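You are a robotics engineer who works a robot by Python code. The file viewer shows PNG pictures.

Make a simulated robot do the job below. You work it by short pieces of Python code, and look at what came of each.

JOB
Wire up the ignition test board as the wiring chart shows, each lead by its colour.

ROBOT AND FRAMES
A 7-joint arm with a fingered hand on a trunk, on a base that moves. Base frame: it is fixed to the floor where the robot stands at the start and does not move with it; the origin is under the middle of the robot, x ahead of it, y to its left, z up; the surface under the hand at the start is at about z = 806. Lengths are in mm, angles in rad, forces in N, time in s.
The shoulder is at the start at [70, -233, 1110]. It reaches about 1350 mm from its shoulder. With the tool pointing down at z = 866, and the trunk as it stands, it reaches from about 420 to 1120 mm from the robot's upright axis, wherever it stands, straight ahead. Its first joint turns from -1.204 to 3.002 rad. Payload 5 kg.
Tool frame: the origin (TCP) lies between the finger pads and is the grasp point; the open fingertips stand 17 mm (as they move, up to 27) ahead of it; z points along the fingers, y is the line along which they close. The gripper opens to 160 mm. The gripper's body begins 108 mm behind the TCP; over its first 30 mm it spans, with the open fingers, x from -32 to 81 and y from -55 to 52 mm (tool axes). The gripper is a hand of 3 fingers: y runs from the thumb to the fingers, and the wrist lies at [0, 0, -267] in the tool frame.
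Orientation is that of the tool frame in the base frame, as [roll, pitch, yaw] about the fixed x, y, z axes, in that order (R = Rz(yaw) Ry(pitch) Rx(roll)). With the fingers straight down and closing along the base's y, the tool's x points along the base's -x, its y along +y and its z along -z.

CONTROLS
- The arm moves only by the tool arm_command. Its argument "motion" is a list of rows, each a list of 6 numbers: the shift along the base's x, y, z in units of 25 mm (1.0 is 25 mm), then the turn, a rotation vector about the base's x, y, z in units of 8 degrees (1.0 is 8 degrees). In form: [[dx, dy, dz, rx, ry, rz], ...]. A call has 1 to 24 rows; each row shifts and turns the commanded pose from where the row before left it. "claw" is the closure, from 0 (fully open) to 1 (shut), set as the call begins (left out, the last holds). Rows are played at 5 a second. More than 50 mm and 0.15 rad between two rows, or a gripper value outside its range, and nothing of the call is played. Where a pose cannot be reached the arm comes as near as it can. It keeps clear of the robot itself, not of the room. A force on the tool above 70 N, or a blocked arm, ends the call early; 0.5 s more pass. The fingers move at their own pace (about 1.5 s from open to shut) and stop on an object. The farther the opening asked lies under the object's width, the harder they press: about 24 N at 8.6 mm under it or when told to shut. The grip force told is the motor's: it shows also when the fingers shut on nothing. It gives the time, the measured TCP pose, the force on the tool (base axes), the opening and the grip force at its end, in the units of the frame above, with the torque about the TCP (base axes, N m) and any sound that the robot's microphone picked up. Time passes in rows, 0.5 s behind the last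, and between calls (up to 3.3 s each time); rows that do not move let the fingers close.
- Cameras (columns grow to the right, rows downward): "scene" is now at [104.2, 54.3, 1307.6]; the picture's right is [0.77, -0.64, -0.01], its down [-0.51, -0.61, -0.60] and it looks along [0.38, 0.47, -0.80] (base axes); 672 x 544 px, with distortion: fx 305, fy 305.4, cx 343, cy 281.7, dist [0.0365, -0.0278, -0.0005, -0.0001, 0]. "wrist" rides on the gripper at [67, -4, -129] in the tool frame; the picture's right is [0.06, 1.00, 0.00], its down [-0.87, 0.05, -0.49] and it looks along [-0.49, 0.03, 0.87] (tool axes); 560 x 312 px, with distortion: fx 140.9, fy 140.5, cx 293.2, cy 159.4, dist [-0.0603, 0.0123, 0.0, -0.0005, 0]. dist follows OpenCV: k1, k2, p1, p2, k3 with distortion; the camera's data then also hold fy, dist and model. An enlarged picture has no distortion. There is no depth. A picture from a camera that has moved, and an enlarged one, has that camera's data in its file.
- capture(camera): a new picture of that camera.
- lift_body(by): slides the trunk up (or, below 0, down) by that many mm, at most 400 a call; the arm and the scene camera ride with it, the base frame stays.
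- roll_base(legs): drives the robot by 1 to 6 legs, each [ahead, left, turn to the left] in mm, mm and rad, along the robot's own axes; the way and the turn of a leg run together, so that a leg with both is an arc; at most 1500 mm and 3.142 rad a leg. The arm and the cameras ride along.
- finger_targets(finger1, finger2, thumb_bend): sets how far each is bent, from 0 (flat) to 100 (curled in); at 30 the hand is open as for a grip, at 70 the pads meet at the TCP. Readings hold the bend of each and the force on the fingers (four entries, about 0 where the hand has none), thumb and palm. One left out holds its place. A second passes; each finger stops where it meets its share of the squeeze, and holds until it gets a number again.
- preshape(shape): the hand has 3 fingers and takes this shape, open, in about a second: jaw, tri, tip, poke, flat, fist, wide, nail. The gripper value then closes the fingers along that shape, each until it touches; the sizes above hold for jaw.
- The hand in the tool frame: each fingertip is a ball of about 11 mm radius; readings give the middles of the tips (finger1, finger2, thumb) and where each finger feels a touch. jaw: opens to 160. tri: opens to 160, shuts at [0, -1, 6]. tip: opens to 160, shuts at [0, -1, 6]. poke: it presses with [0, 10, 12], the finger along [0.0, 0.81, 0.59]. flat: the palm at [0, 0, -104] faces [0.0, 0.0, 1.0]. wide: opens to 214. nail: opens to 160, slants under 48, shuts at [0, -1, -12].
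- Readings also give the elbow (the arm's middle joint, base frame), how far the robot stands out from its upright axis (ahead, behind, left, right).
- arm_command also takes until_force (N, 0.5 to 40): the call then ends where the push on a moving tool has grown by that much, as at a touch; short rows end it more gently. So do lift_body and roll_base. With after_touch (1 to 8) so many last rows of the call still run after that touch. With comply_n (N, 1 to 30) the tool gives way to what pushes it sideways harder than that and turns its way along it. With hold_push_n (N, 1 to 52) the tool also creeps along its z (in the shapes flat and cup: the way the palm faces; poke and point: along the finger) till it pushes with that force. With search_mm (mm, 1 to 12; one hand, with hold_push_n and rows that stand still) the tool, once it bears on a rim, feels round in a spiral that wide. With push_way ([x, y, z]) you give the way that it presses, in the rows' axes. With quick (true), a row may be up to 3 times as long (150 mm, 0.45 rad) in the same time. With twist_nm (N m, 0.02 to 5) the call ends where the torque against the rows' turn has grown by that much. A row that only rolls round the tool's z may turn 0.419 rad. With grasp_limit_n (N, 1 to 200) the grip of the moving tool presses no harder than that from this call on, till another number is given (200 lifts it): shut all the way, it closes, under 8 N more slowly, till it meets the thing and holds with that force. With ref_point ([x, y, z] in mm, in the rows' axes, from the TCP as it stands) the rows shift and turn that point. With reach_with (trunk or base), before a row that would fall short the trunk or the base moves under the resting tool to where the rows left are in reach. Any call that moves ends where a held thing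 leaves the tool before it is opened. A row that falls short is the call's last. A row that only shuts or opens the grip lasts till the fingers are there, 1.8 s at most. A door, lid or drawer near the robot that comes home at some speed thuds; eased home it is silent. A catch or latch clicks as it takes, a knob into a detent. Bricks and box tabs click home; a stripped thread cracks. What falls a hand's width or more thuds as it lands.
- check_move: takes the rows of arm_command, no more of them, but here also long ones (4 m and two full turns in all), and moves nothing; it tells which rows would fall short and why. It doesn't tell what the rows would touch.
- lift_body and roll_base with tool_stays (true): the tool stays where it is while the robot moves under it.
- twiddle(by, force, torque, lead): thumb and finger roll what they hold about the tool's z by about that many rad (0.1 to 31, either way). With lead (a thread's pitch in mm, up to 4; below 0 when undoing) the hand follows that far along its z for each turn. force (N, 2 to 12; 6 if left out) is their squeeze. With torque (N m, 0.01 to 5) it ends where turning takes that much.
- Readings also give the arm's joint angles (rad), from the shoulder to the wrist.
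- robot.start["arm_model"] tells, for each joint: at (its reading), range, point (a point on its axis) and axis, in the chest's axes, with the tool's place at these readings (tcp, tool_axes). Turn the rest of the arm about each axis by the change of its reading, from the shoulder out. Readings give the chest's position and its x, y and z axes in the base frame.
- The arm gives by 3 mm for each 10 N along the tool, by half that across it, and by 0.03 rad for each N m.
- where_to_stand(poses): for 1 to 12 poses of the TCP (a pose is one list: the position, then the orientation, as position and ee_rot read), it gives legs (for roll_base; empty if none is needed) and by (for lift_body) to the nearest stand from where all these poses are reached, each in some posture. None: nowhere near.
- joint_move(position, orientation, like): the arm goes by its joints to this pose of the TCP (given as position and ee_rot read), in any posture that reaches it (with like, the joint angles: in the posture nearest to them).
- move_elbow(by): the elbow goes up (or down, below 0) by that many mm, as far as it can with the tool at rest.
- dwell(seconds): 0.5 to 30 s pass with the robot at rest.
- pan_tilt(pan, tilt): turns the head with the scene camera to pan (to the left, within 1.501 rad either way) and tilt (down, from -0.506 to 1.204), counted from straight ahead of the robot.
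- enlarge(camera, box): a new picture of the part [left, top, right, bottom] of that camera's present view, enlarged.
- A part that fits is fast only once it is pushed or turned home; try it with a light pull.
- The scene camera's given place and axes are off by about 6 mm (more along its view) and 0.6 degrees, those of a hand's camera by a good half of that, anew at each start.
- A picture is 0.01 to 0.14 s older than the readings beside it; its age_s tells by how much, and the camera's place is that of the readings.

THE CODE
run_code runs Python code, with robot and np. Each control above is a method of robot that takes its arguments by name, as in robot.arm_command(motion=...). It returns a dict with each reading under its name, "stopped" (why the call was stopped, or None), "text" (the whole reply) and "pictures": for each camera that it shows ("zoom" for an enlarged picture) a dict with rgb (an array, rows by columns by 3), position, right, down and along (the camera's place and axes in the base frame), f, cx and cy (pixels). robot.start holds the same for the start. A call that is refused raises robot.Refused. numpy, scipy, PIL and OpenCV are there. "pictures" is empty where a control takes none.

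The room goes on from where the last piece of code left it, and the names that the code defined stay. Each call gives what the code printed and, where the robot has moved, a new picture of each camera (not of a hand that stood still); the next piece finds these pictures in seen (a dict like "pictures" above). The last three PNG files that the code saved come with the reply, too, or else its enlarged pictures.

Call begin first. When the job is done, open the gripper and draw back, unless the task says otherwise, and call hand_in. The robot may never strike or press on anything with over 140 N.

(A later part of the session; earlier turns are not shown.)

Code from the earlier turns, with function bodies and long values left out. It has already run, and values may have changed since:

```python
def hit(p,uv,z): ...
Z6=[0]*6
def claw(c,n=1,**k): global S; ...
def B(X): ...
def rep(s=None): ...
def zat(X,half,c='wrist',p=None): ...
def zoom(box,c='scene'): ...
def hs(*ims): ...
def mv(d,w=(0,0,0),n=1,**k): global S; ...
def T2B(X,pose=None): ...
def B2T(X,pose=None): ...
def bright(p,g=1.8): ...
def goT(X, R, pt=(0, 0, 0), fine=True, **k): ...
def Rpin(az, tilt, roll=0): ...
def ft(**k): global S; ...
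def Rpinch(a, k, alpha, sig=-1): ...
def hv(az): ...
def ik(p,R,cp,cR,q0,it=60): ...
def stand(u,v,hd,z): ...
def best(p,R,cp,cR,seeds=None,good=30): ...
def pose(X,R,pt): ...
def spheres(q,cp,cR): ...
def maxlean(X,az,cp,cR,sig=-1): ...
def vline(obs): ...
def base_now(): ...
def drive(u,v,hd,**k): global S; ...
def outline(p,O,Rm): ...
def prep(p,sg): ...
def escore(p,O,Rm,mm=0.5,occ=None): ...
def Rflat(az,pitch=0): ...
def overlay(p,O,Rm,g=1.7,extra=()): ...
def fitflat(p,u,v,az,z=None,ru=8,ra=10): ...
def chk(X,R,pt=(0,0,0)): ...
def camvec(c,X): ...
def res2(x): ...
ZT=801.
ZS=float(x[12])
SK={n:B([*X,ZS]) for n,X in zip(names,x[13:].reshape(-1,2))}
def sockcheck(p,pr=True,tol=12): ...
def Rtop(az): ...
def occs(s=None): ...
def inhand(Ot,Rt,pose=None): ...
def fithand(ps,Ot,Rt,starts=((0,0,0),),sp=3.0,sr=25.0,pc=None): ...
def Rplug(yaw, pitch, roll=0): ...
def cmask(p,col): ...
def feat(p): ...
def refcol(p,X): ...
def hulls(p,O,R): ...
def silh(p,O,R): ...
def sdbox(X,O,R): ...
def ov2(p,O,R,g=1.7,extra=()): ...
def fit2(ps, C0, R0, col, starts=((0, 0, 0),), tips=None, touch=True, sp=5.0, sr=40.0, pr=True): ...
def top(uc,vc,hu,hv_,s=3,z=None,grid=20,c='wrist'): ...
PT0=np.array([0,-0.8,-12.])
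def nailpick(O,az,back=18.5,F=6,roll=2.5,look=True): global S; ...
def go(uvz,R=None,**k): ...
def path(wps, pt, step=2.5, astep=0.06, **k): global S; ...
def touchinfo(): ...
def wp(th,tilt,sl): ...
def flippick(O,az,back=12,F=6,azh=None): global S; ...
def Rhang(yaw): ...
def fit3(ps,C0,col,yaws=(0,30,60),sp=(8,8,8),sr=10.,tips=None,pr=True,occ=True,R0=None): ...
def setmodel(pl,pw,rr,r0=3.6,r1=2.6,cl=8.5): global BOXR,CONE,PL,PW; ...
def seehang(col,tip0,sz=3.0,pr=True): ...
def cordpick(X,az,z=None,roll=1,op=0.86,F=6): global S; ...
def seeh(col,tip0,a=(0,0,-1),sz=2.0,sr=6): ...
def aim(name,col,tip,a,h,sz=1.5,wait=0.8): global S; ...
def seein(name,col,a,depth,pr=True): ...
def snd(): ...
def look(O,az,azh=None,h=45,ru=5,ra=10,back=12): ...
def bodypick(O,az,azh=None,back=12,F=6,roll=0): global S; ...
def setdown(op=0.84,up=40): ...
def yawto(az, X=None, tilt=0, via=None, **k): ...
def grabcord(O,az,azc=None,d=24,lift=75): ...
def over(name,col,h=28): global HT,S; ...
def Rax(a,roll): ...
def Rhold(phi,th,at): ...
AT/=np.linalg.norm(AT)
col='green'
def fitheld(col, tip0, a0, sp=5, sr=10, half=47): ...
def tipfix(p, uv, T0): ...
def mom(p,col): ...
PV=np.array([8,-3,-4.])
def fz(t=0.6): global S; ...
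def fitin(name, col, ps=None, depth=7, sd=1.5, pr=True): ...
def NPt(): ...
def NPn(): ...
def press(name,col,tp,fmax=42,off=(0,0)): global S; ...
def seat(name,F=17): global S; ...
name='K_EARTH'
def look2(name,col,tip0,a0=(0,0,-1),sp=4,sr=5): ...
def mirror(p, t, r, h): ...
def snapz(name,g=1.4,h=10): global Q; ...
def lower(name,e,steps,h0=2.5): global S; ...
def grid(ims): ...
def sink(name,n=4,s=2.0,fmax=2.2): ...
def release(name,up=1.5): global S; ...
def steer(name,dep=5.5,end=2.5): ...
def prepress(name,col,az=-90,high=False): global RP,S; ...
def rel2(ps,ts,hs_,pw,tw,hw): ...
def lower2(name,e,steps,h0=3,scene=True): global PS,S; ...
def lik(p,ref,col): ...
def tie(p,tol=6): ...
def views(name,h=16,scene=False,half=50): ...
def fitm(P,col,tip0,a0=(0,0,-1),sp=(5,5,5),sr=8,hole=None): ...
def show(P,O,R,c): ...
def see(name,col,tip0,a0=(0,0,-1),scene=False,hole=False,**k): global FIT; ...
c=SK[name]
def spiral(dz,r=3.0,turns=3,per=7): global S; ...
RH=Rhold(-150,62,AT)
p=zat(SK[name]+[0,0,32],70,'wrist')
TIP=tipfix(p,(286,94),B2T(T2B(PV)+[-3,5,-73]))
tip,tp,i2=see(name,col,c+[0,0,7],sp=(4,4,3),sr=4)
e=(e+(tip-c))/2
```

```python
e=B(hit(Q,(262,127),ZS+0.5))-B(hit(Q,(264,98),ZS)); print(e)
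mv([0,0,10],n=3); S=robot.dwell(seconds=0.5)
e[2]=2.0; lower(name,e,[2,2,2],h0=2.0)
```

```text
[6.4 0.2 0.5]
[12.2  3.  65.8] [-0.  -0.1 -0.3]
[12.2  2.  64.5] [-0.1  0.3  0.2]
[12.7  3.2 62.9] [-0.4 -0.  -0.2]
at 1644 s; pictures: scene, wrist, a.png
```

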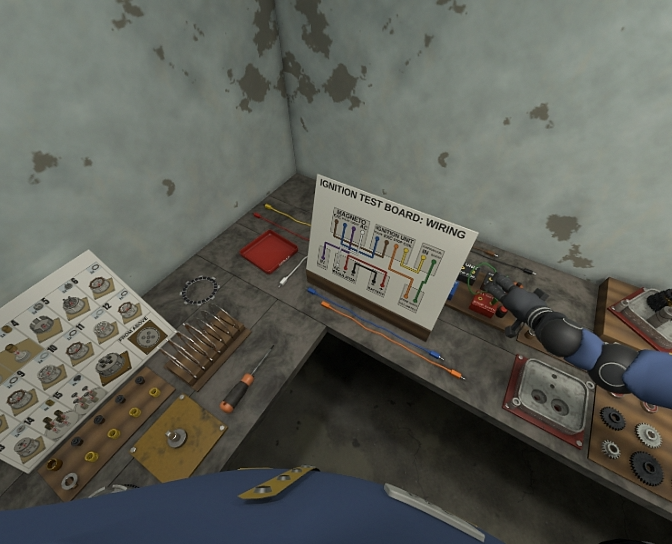

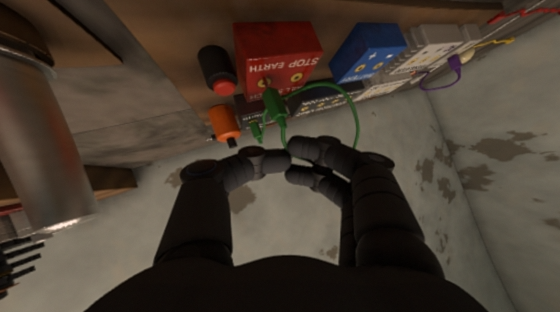

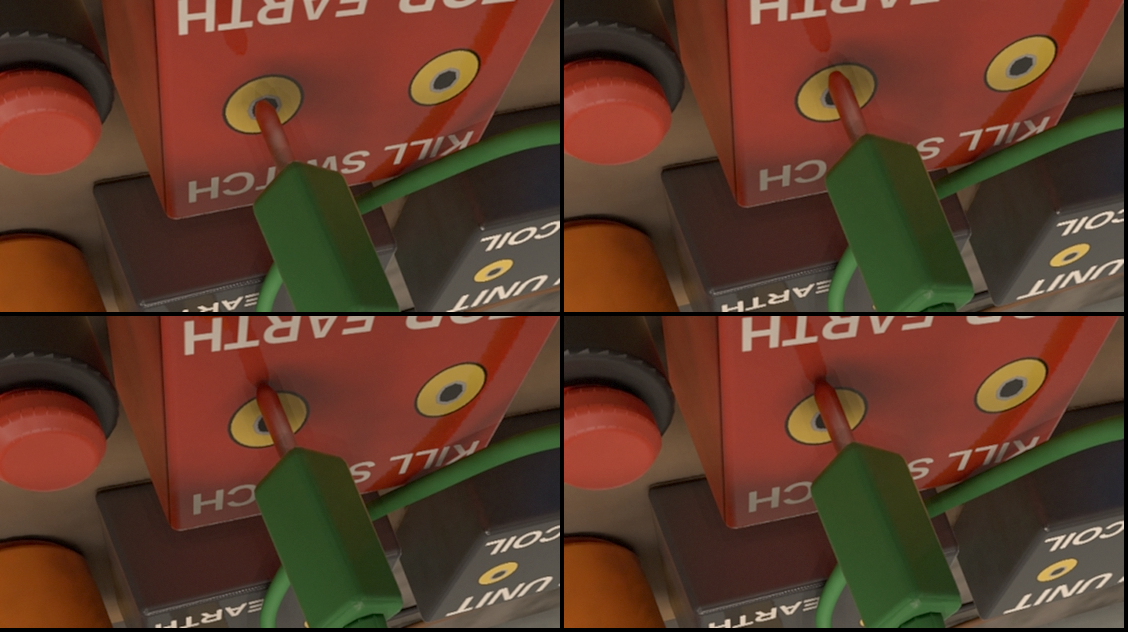

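```python
mv([0,0,9],n=10); BX2=[235,70,329,122]
for i in range(10):
    p=zoom(BX2,'wrist'); print(S['time'],mom(p,col),T2B(PV)-c); S=robot.dwell(seconds=0.6)
snapz(name,1.7).save('a.png')
```

```text
1645.9 [222.6 216.8 214.8 104. ] [12.7  2.6 70. ]
1646.7 [230.9 214.5 213.7 102. ] [12.8  2.5 70.2]
1647.6 [227.  216.8 211.4 104. ] [12.8  2.5 70.2]
1648.4 [227.6 215.8 213.3 104. ] [12.7  2.5 70.1]
1649.0 [228.  215.6 213.3 103. ] [12.8  2.4 70.2]
1649.6 [227.7 215.9 212.9 104. ] [12.8  2.5 70.2]
1650.2 [228.  215.6 213.3 104. ] [12.7  2.5 70.2]
1650.8 [228.  215.8 212.9 103. ] [12.7  2.5 70.1]
1651.4 [227.8 215.4 214.2 103. ] [12.8  2.4 70.2]
1652.0 [227.7 215.9 212.9 104. ] [12.8  2.5 70.2]
at 1653 s; pictures: scene, wrist, a.png
```

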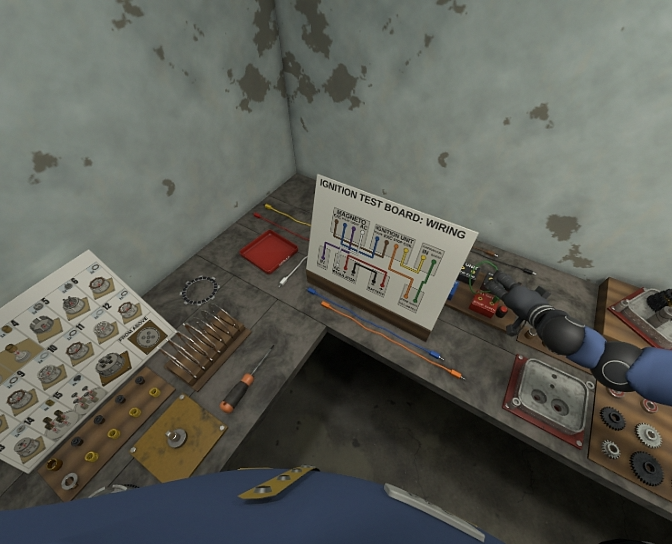

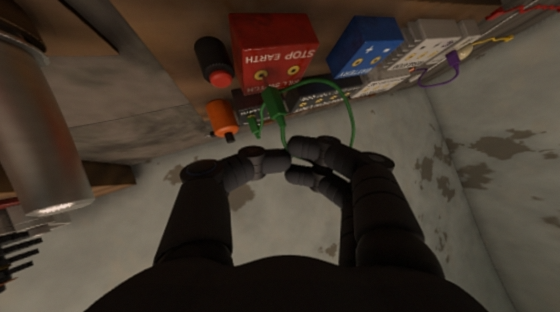

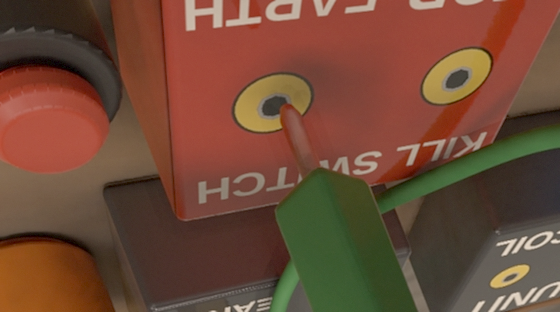

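```python
e=B(hit(Q,(286,104),ZS+5.5))-B(hit(Q,(273,105),ZS)); print(e)
def lower(name,e,steps,h0=2.0):
    global S
    mv([-e[0],-e[1],h0-e[2]],n=10); S=robot.dwell(seconds=3); ims=[snapz(name)]
    for s in steps:
        mv([0,0,-s],n=5); F=fz(); print(T2B(PV)-SK[name],F); ims.append(snapz(name))
    grid(ims)
lower(name,e,[2.5,2.5,2.5],h0=2.5)
```

```text
[-7.5 -0.5  5.5]
[19.5  2.  65.9] [-0.1  0.  -0.4]
[19.4  3.4 63.6] [-0.1 -0.   0.2]
[19.   5.8 60.3] [ 0.2 -0.2  0.1]
at 1664 s; pictures: scene, wrist, a.png
```

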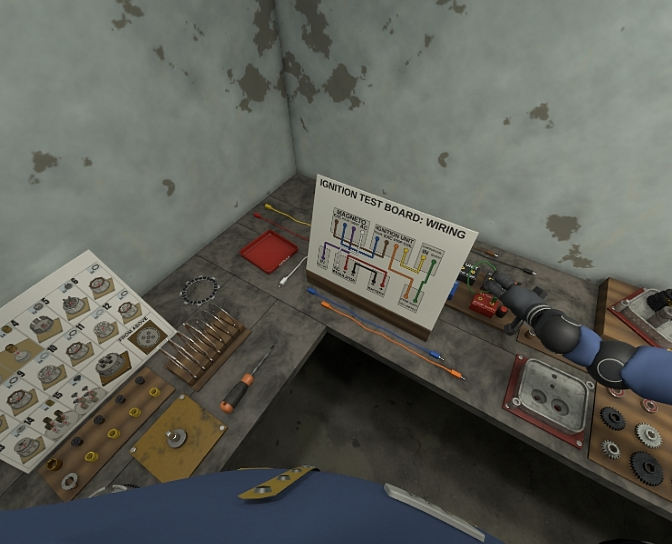

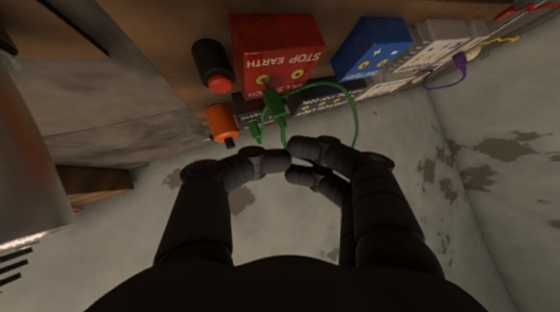

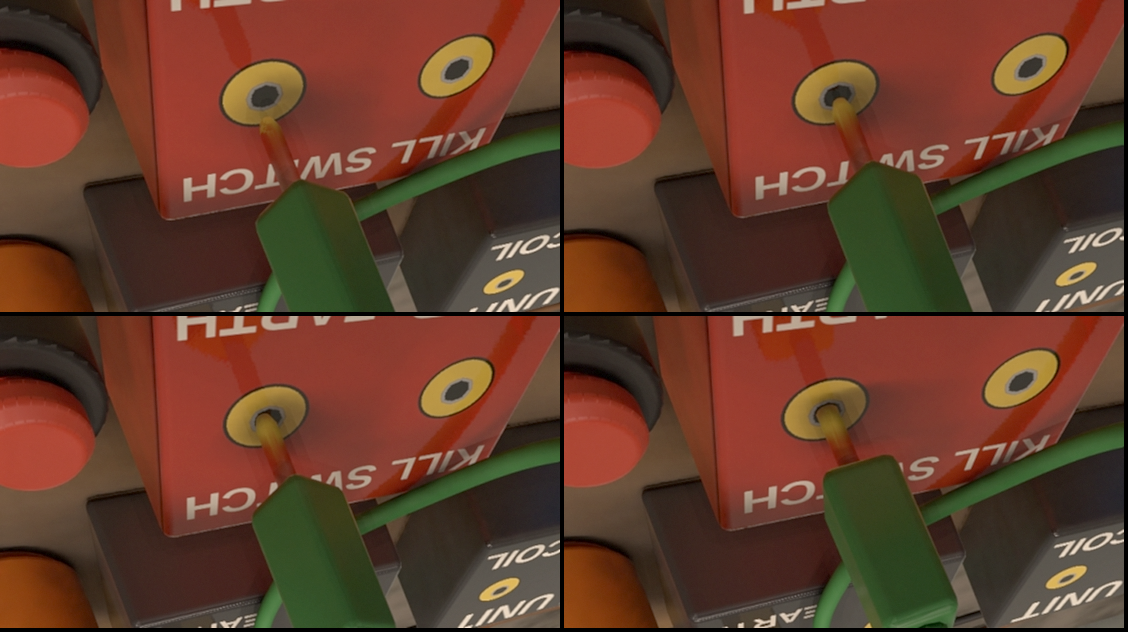

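```python
mv([0,0,-3],n=4); print(T2B(PV)-c,fz()); ims=[snapz(name,h=22)]
r0=T2B(PV)-c-[0,0,39]; Ls=np.linalg.norm(r0)-0.5; print(Ls)
for f in (0.7,0.4,0.12):
    h=r0[:2]*f; mv(c+np.r_[h,39+np.sqrt(Ls**2-h@h)]-T2B(PV),n=4); print(T2B(PV)-c,fz())
ims.append(snapz(name,h=28))
S=robot.arm_command(motion=[Z6]*3,claw=1.0,grasp_limit_n=30); print(S['grasp_force'],S['fingertips'],S['finger forces'])
for i in range(4):
    mv([0,0,-1.5],n=2); h=snd(); F=fz(); print(T2B(PV)-c,F,h,snd())
    if i in(1,3): ims.append(snapz(name,h=28))
grid(ims)
```

```text
[19.7  3.9 58.1] [-0.2 -0.2  0. ]
27.217728545783686
[13.7  2.1 62.8] [0.2 0.  0.1]
[ 7.2  2.6 63.8] [0.4 0.1 0.2]
[ 3.7 -0.9 66.7] [0.1 0.4 0. ]
24.2 [[15.0, 6.2, -11.0], [-15.0, 1.8, -14.8], [-0.2, -10.1, -12.9]] [0.0, 0.0, 0.0, 0.1, 0.0, 0.1]
[ 3.4  0.2 66.7] [-0.3  0.2 -0.2] [] []
[ 2.3 -1.  64.8] [-0.2  0.2 -0.1] [] []
[ 2.9  0.5 62. ] [-0.3 -0.1  0. ] [] []
[ 1.6 -1.5 61. ] [-0.  -0.2 -0.2] [] []
at 1677 s; pictures: scene, wrist, a.png
```

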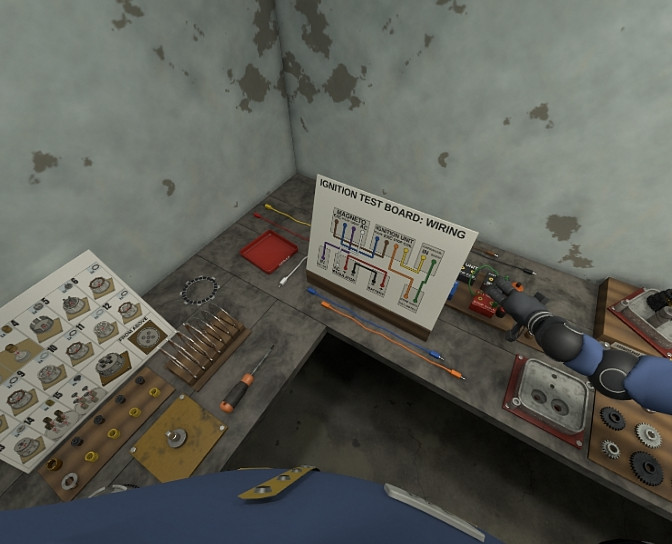

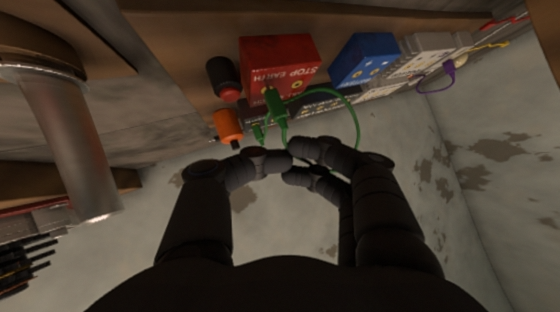

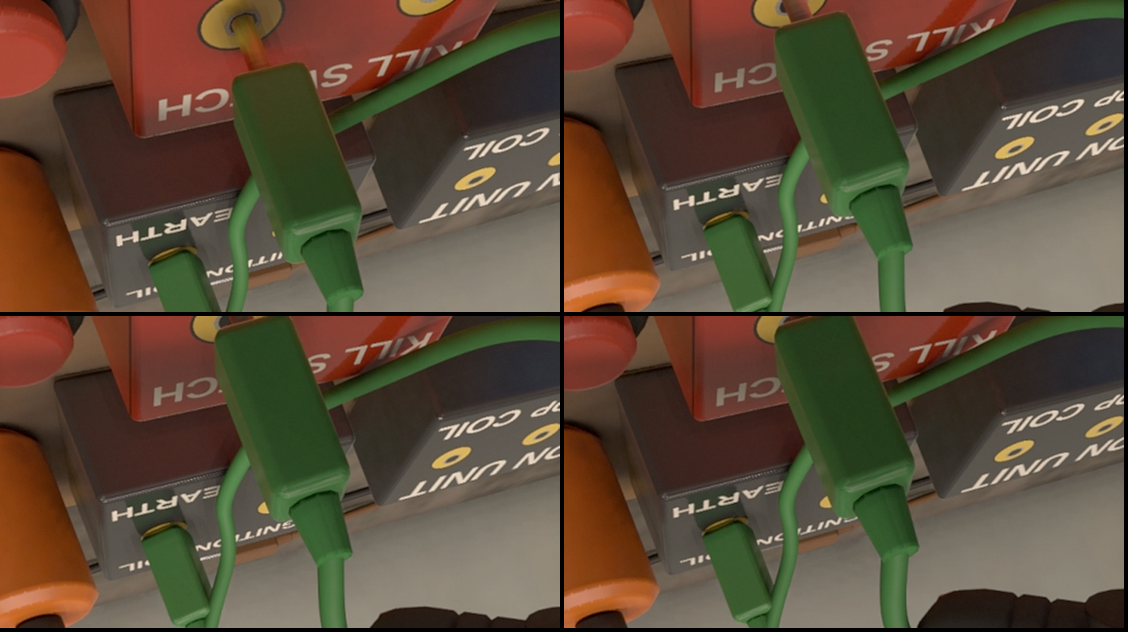

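```python
mv([0,0,10],n=6); mv(c+[19.5,3,70]-T2B(PV),n=12); S=robot.dwell(seconds=3.5); print(T2B(PV)-c)
tip,tp,i2=see(name,col,c+[0,0,5],sp=(4,4,3),sr=4)
grid([i2,snapz(name,1.7)])
```

```text
[19.7  2.5 69.3]
tip [-1.1 -2.4  6.3] top [ 1.2 -0.6 52.2] sc 361 [['K_STOP']]
at 1685 s; pictures: scene, wrist, a.png
```

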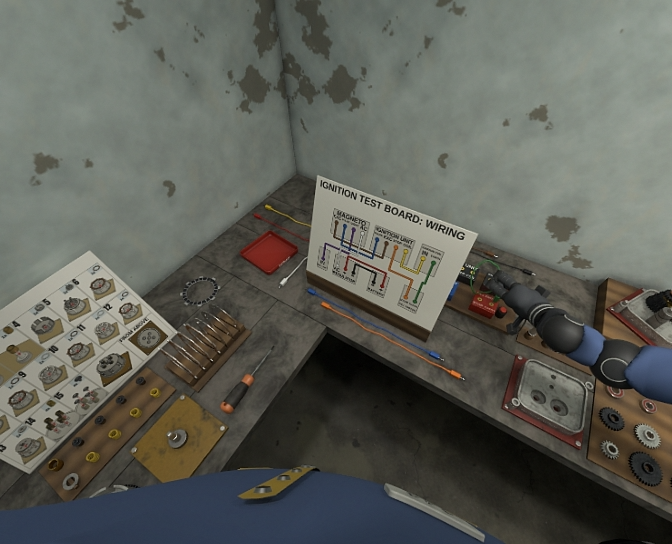

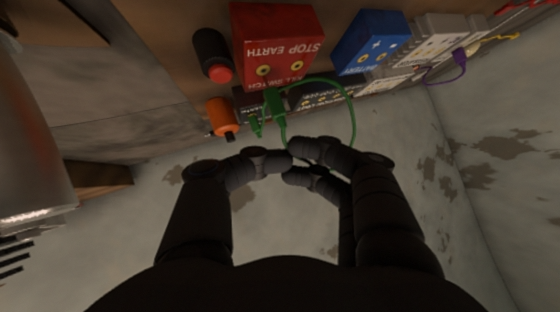

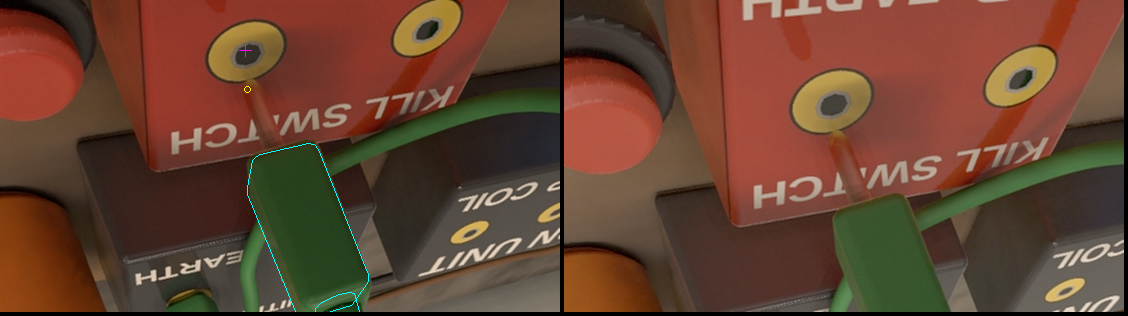

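```python
e=mirror(Q,(271,133),(243,59),(268,103)); lower(name,e,[3.5,3,3],h0=2.5)
```

```text
tip-hole [-1.8 -2.   6.2] tool [ 69.4 -26.4   7.7]
[20.9  3.7 61.4] [ 0.1 -0.1 -0. ]
[20.8  2.5 58.4] [0.  0.4 0.1]
[20.3  4.9 55.5] [0.2 0.2 0.1]
at 1697 s; pictures: scene, wrist, a.png
```

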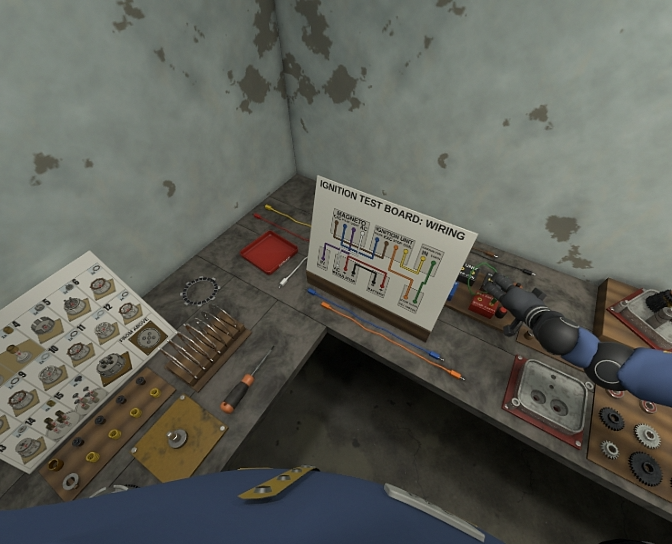

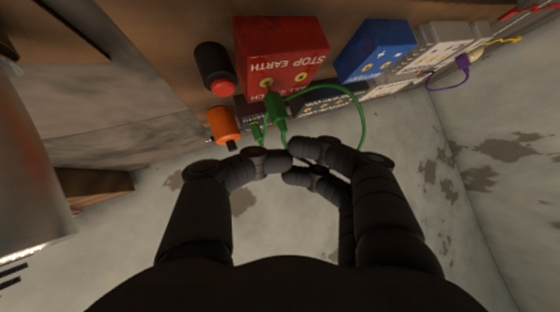

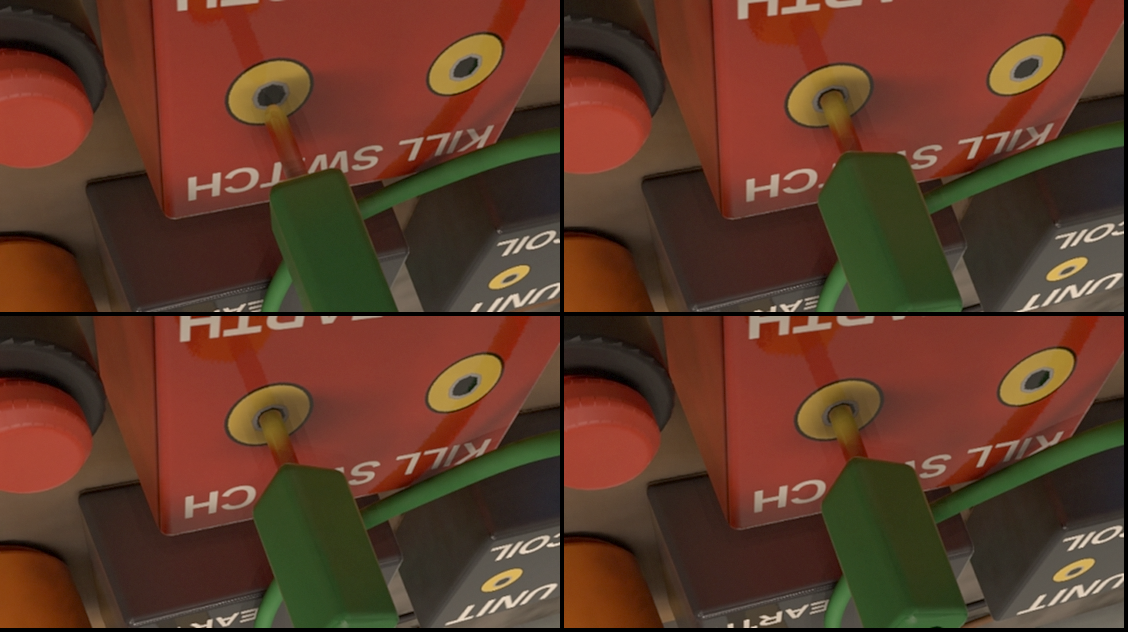

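```python
ims=[]; dep=3.5
for i in range(4):
    tip,tp,I=see(name,col,c+[0,0,-dep],hole=True,sp=(2,2,2.5),sr=8); ims.append(I); dep=c[2]-tip[2]; print('   hand',T2B(PV)-c)
    if dep>6.3 or i==3: break
    d=np.clip((c-tp)[:2],-3,3); mv([d[0],d[1],-1.5],n=4); S=robot.dwell(seconds=0.5)
grid(ims)
```

```text
tip [-0.  -0.5 -1.4] top [-2.2 -1.4 44.5] sc 417 [['K_STOP']]
   hand [20.3  4.9 55.5]
tip [-0.2 -0.2 -0.7] top [-2.4 -2.4 45.2] sc 412 [['K_STOP']]
   hand [23.9  4.7 55.4]
tip [-0.5 -0.  -0.8] top [-1.  -1.3 45.2] sc 398 [['K_STOP']]
   hand [26.8  6.6 53.8]
tip [-0.5 -0.  -0.6] top [-3.  -2.2 45.3] sc 405 [['K_STOP']]
   hand [26.7  9.2 51.3]
at 1702 s; pictures: scene, wrist, a.png
```

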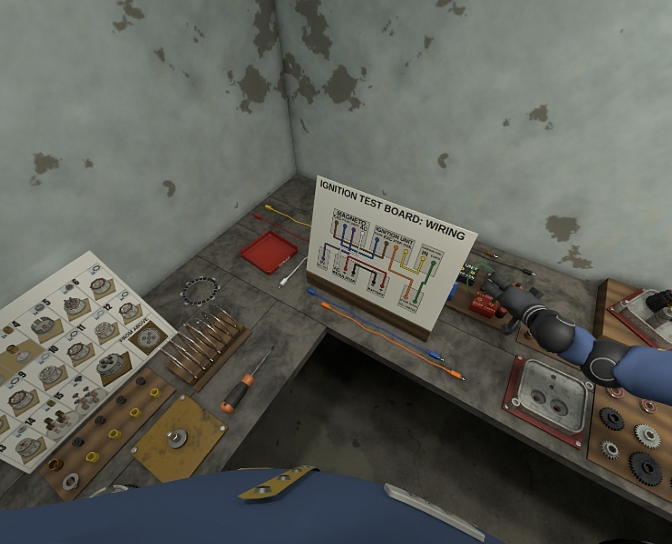

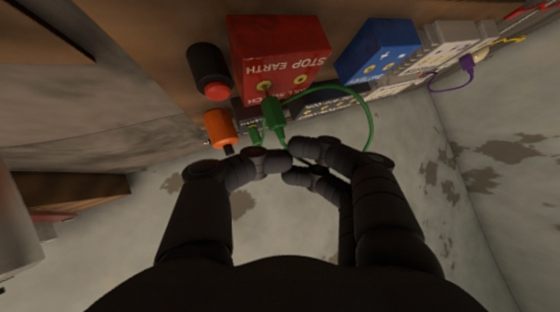

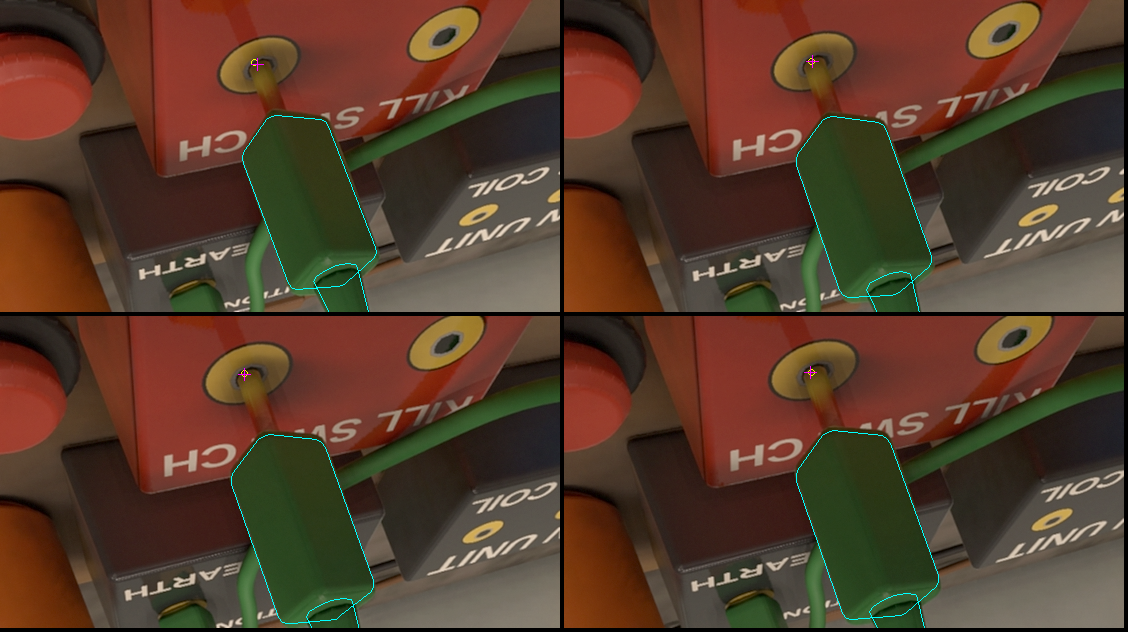

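```python
mv([0,0,35],n=6); goT([400,125,960],Rpin(-175,20),PT0,step=12,astep=0.08,fine=False)
goT([290,112,880],Rpin(-175,0),PT0,step=12,fine=False); S=robot.dwell(seconds=2)
goT([292,112,858],Rpin(-175,0),PT0,step=4,fine=False); goT([312,114,830],Rpin(-175,0),PT0,step=4,fine=False); goT([326,115,819],Rpin(-175,0),PT0,step=4,fine=False)
mv([0,0,-9],n=6,until_force=2); i0=bright(zoom([225,85,345,185],'wrist'),1.5); S=robot.arm_command(motion=[Z6]*3,claw=0.9,grasp_limit_n=6); claw(0.78,3); mv([0,0,45],n=5)
I,p=top(300,115,60,55,s=4,z=ZT+4,grid=10); hs(i0,I).save('a.png')
```

```text
at 1722 s; pictures: scene, wrist, a.png
```

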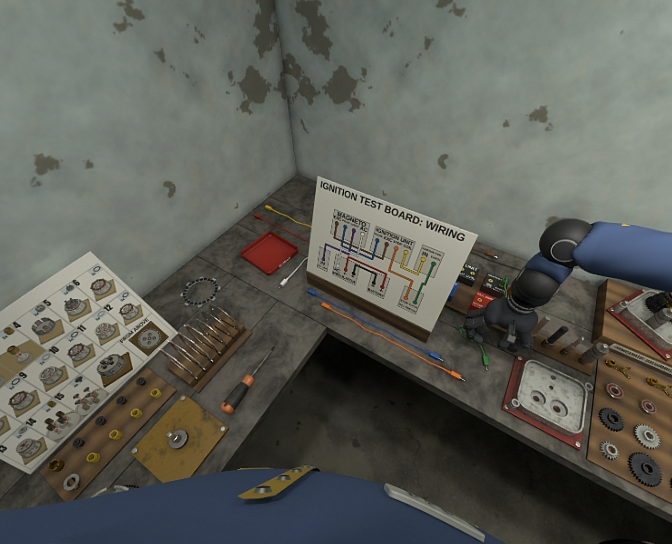

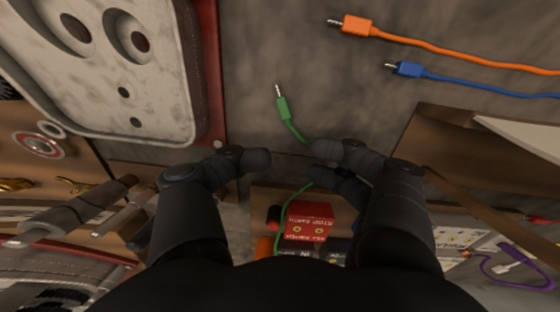

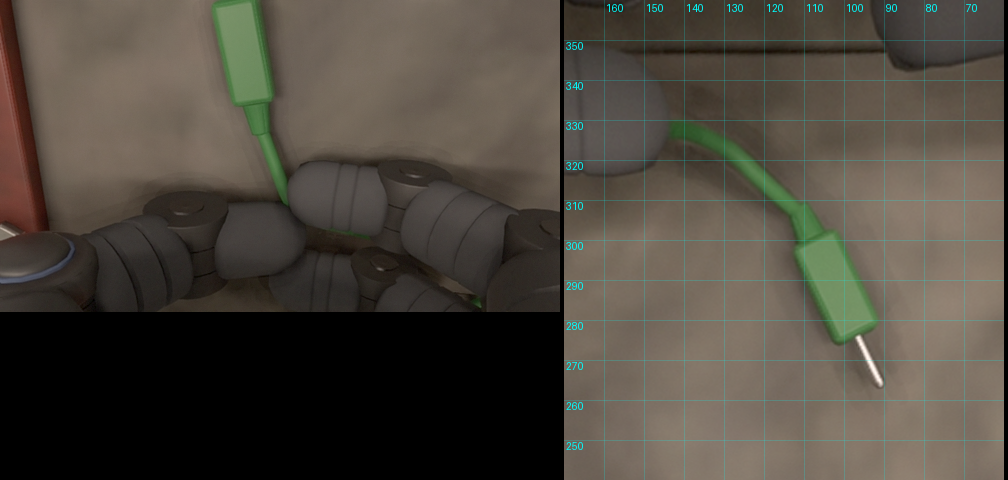

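```python
goT([316.5,122,850],Rpin(-134,0),PT0,step=10,astep=0.1)
I,p=top(310,120,40,45,s=5,z=ZT+4.5,grid=10); I.save('a.png')
```

```text
at 1725 s; pictures: scene, wrist, a.png
```

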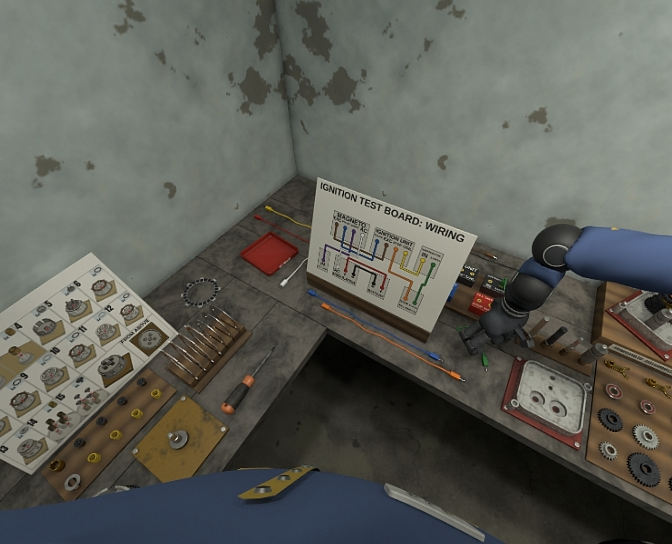

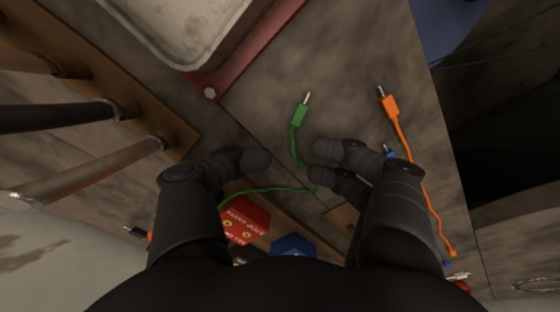

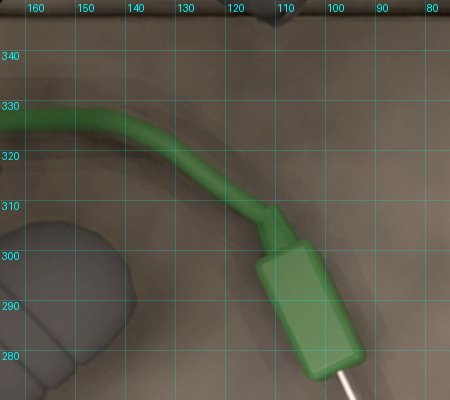

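```python
cordpick([314.6,123],-128,ZT,op=0.85,F=12); i0=bright(zoom([235,100,345,190],'wrist'),1.6)
mv([10,0,60],n=8); print(S['width'],S['fingertips'],S.get('touch'),S['finger forces']); grid([i0,bright(zoom([235,100,345,190],'wrist'),1.6)])
```

```text
down -0.6
shut 0.2 [[14.9, 5.0, -12.7], [-14.9, 3.6, -13.2], [0.7, -9.9, -13.6]] [[14.6, 3.9, -1.9], None, [-1.3, -9.9, -3.0]] [3.7, 0.0, 0.1, 0.1, 1.5, 0.0]
0.2 [[15.2, 4.7, -11.0], [-14.9, 3.0, -11.9], [0.1, -10.0, -13.2]] None [0.1, 0.0, 0.0, 0.0, 0.0, 0.0]
at 1735 s; pictures: scene, wrist, a.png
```

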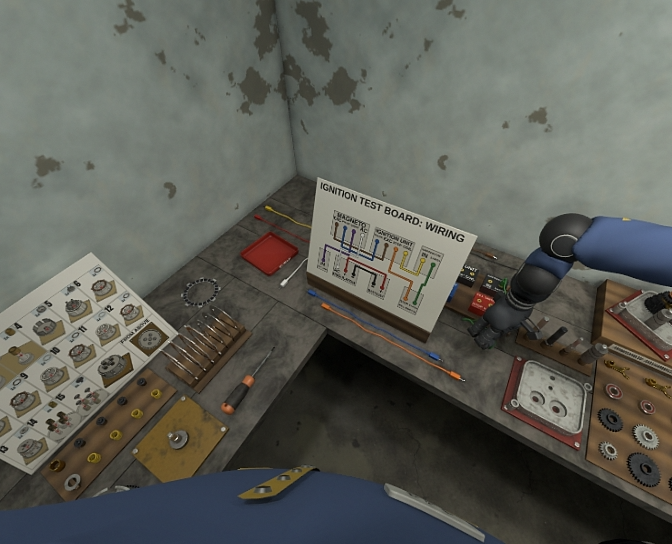

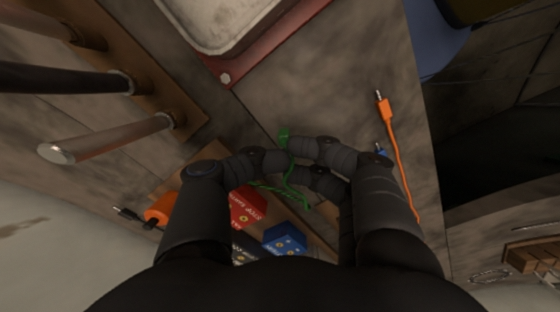

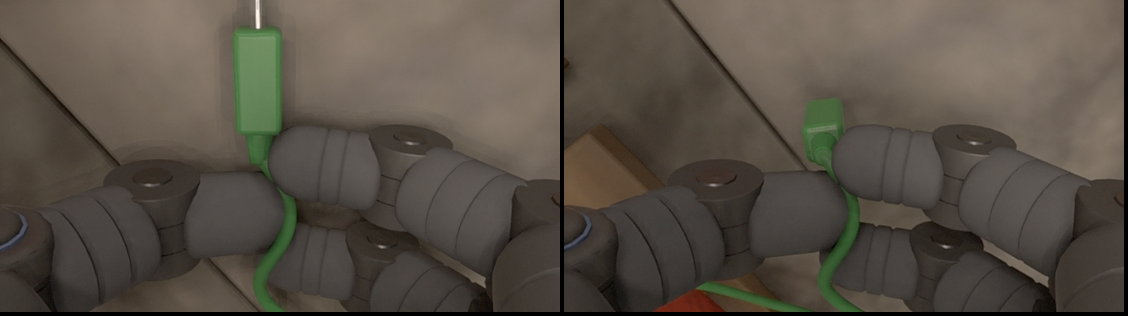

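```python
JT=np.array([18,-8,-4.]); RH=Rhold(-150,60,AT)
goT([420,125,950],Rhold(-140,40,AT),JT,step=12,astep=0.08,fine=False)
goT(c+[0,0,46+25],RH,JT,step=10,astep=0.08,fine=False); goT(c+[0,0,46+9],RH,JT,step=4); S=robot.dwell(seconds=3); rep()
tip,tp,i2=see(name,col,c+[0,0,9],sp=(4,4,3),sr=4); print(B2T(tp))
grid([i2,snapz(name,1.7)])
```

```text
t 1745.1 uvz [460.2 145.5 917.3] F [0.3 0.6 0.5] w 0.2 g 12.0 stop None q [1.052, 1.241, -1.799, 2.168, 0.291, -0.761, 0.225] elb [ 147.8 -416.2 1286.6] {'chart': (106, 'hand'), 'top': (100, 'hand'), 'shafts': (30, 'hand')}
tip [ 0.3  4.6 16. ] top [ 2.2 -1.2 61.6] sc 297 [['K_EARTH', 'K_STOP']]
[10.7 -5.3 -5.3]
at 1745 s; pictures: scene, wrist, a.png
```

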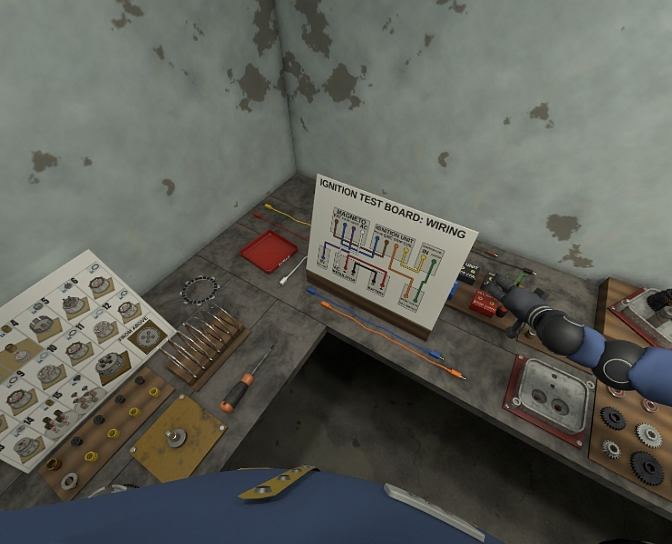

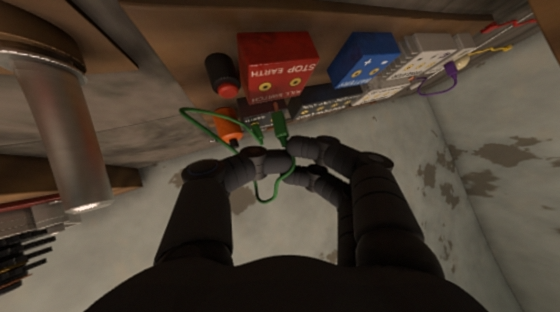

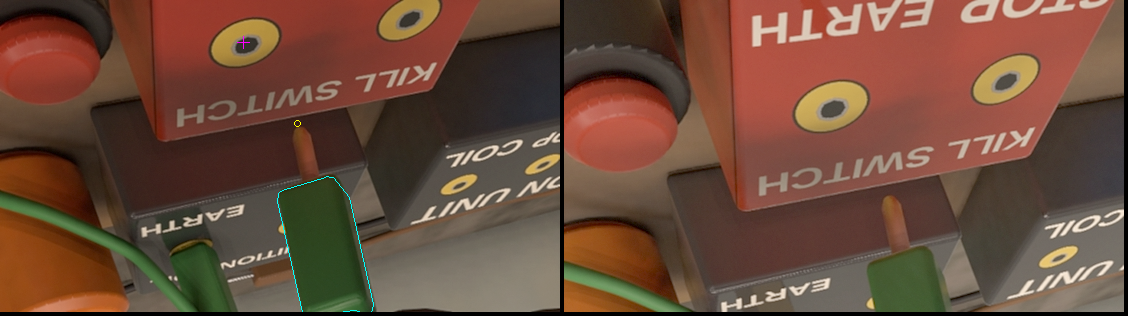

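```python
mv(c+[0,0,5]-tip,n=8); S=robot.dwell(seconds=2.5)
tip,tp,i2=see(name,col,c+[0,0,5],a0=tip-tp,sp=(4,4,3),sr=4); print(B2T(tp))
grid([i2,snapz(name,1.7)])
```

```text
tip [-2.7 -2.1  7. ] top [-2.3 -8.5 52.6] sc 362 [['K_STOP']]
[ 12.7  -5.5 -10.6]
at 1750 s; pictures: scene, wrist, a.png
```

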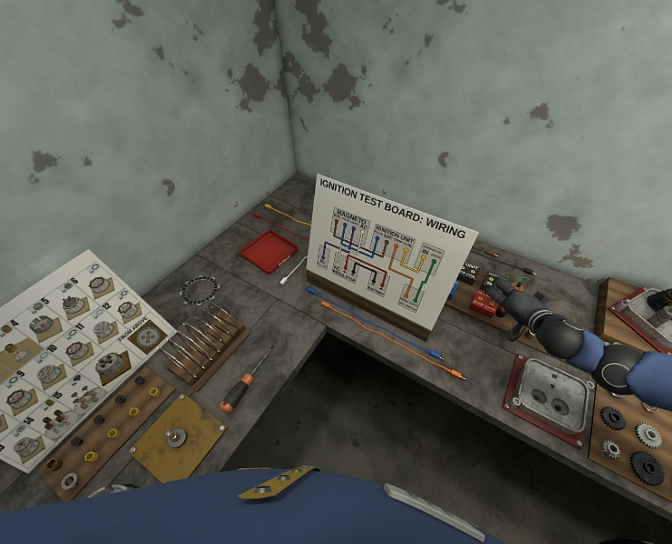

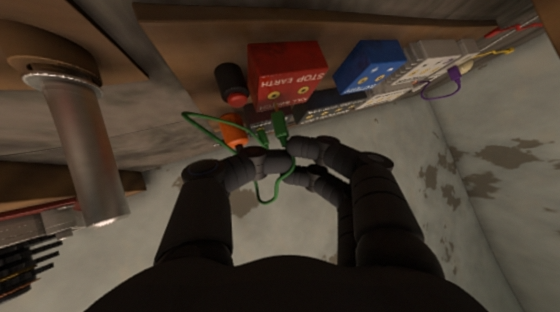

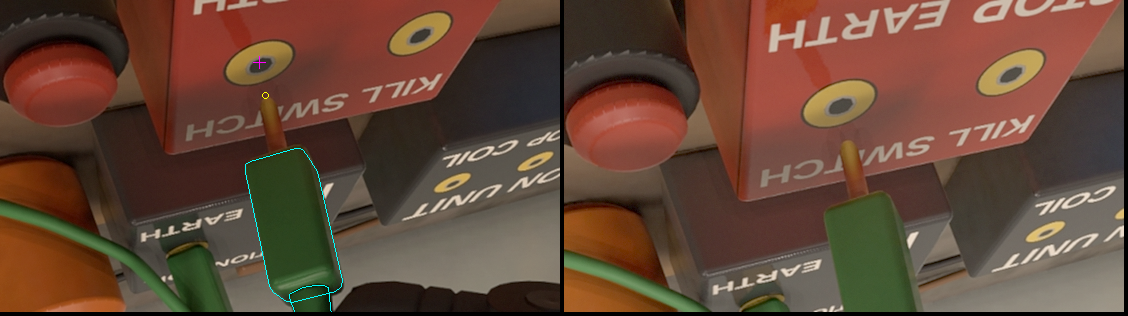

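```python
e=mirror(Q,(284,141),(262,85),(276,106)); lower(name,e,[2,1.5,1.5],h0=2)
```

```text
tip-hole [ 2.  -0.3  5.5] tool [ 47.7 -16.2  21.2]
[ 1.8 -3.3 49.8] [-0.1  0.2 -0.1]
[ 1.3 -4.3 47.1] [ 0.2  0.3 -0.1]
[ 3.1 -1.8 46.9] [-0.5 -0.   0.7]
at 1761 s; pictures: scene, wrist, a.png
```

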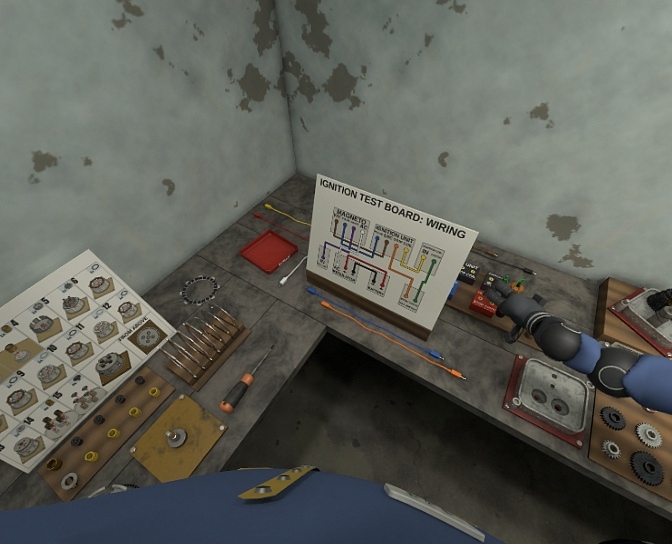

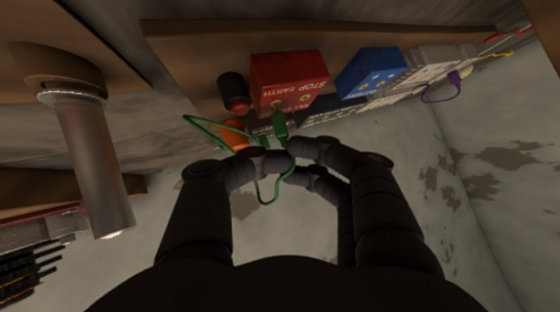

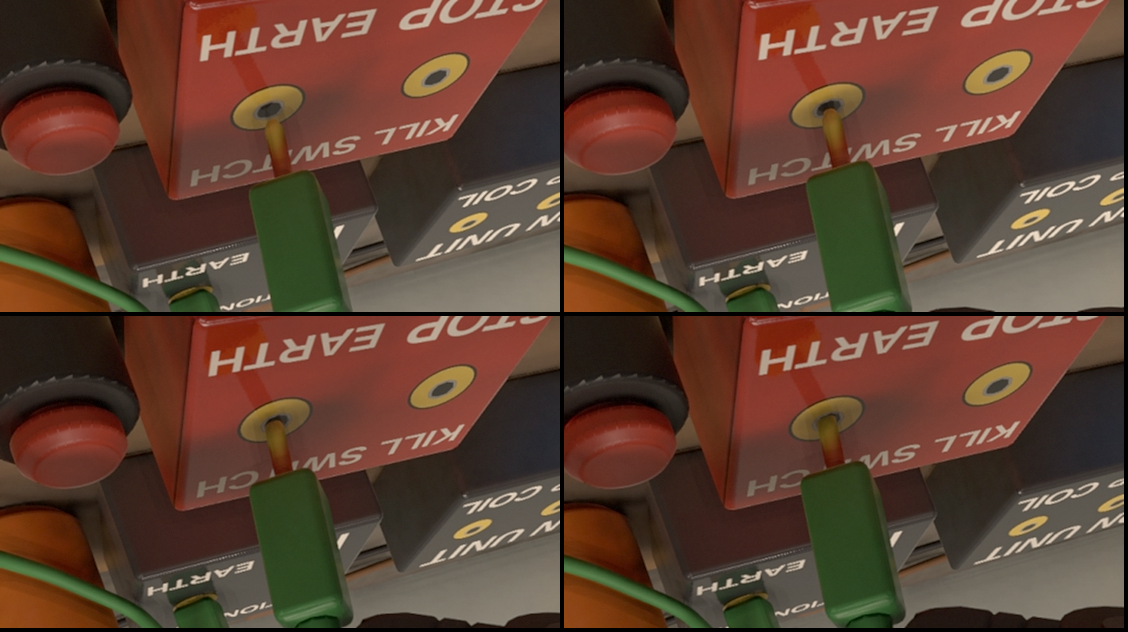

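```python
JT=np.array([11,-5.4,-6.]); print(T2B(JT)-c); so=sockcheck(zat(c+[0,10,0],60,'wrist')); cc=c+np.r_[so.get('K_STOP',[0,0]),0]
d=cc-T2B(JT); mv([d[0],d[1],-0.5],n=4); print(T2B(JT)-cc,fz()); ims=[snapz(name,h=18)]
S=robot.arm_command(motion=[Z6]*3,claw=1.0,grasp_limit_n=30); print(S['grasp_force'],S['fingertips'],S['finger forces'])
for i in range(10):
    d=np.clip(0.5*(cc-T2B(JT)),-0.8,0.8); mv([d[0],d[1],-1.7],n=2); h=snd(); F=B(S['force']); print(T2B(JT)-cc,F,h,S['width'])
    if i in(2,5): ims.append(snapz(name,h=18))
    if h or F[2]>18: break
ims.append(snapz(name,h=18)); grid(ims)
```

```text
[ 0.3 -4.3 44.7]
{'K_STOP': [-1.6, -0.1]}
[-1.4 -0.2 42.6] [-0.5 -0.1  1.3]
23.9 [[15.2, 4.7, -11.0], [-15.3, -0.5, -14.4], [1.2, -8.4, -13.4]] [2.3, 0.1, 0.0, 0.0, 0.0, 0.1]
[-1.1 -0.8 41.9] [-0.8 -0.2  2.3] [] 0.2
[ 0.3 -1.8 41.6] [-1.   0.1  4.6] [] 0.2
[ 0.1 -1.2 39.8] [-0.5 -0.8  8.7] [] 0.2
[-1.6 -1.2 39.3] [ 0.2 -0.6  8.8] [] 0.2
[ 0.9  3.1 38.4] [ 0.4 -0.2  8.8] [] 0.2
[ 0.5  1.7 37.1] [ 0.2  0.2 10.9] [] 0.2
[ 0.4  0.2 36.8] [ 1.   0.5 17.1] [] 0.2
[ 0.2  0.2 36.6] [ 3.4  0.  19.9] [] 0.2
at 1769 s; pictures: scene, wrist, a.png
```

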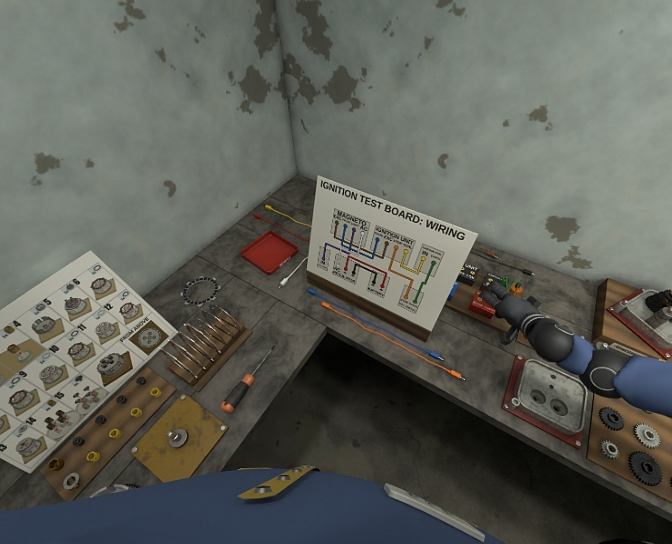

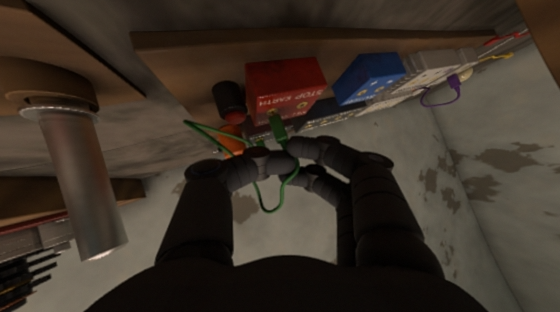

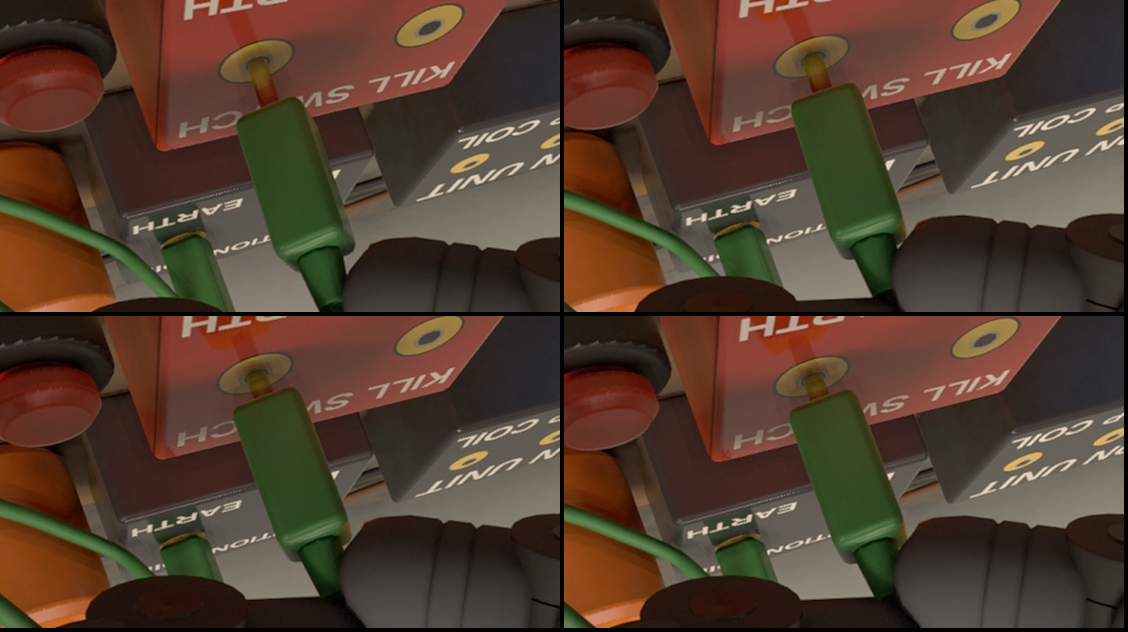

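```python
mv([0,0,1.2]); print(fz())
for r in (1.5,3.0):
    spiral(0.0,r=r,turns=2,per=10); h=snd(); print(r,T2B(JT)-cc,B(S['force']),h,S['stopped'])
    if h: break
snapz(name,h=18).save('a.png')
```

```text
[ 2.7 -0.4 19.7]
1.5 [ 0.6 -0.1 36.6] [ 2.8 -0.2 13.9] [] None
3.0 [ 1.  -0.8 36.4] [ 2.3  0.1 17.1] [] None
at 1779 s; pictures: scene, wrist, a.png
```

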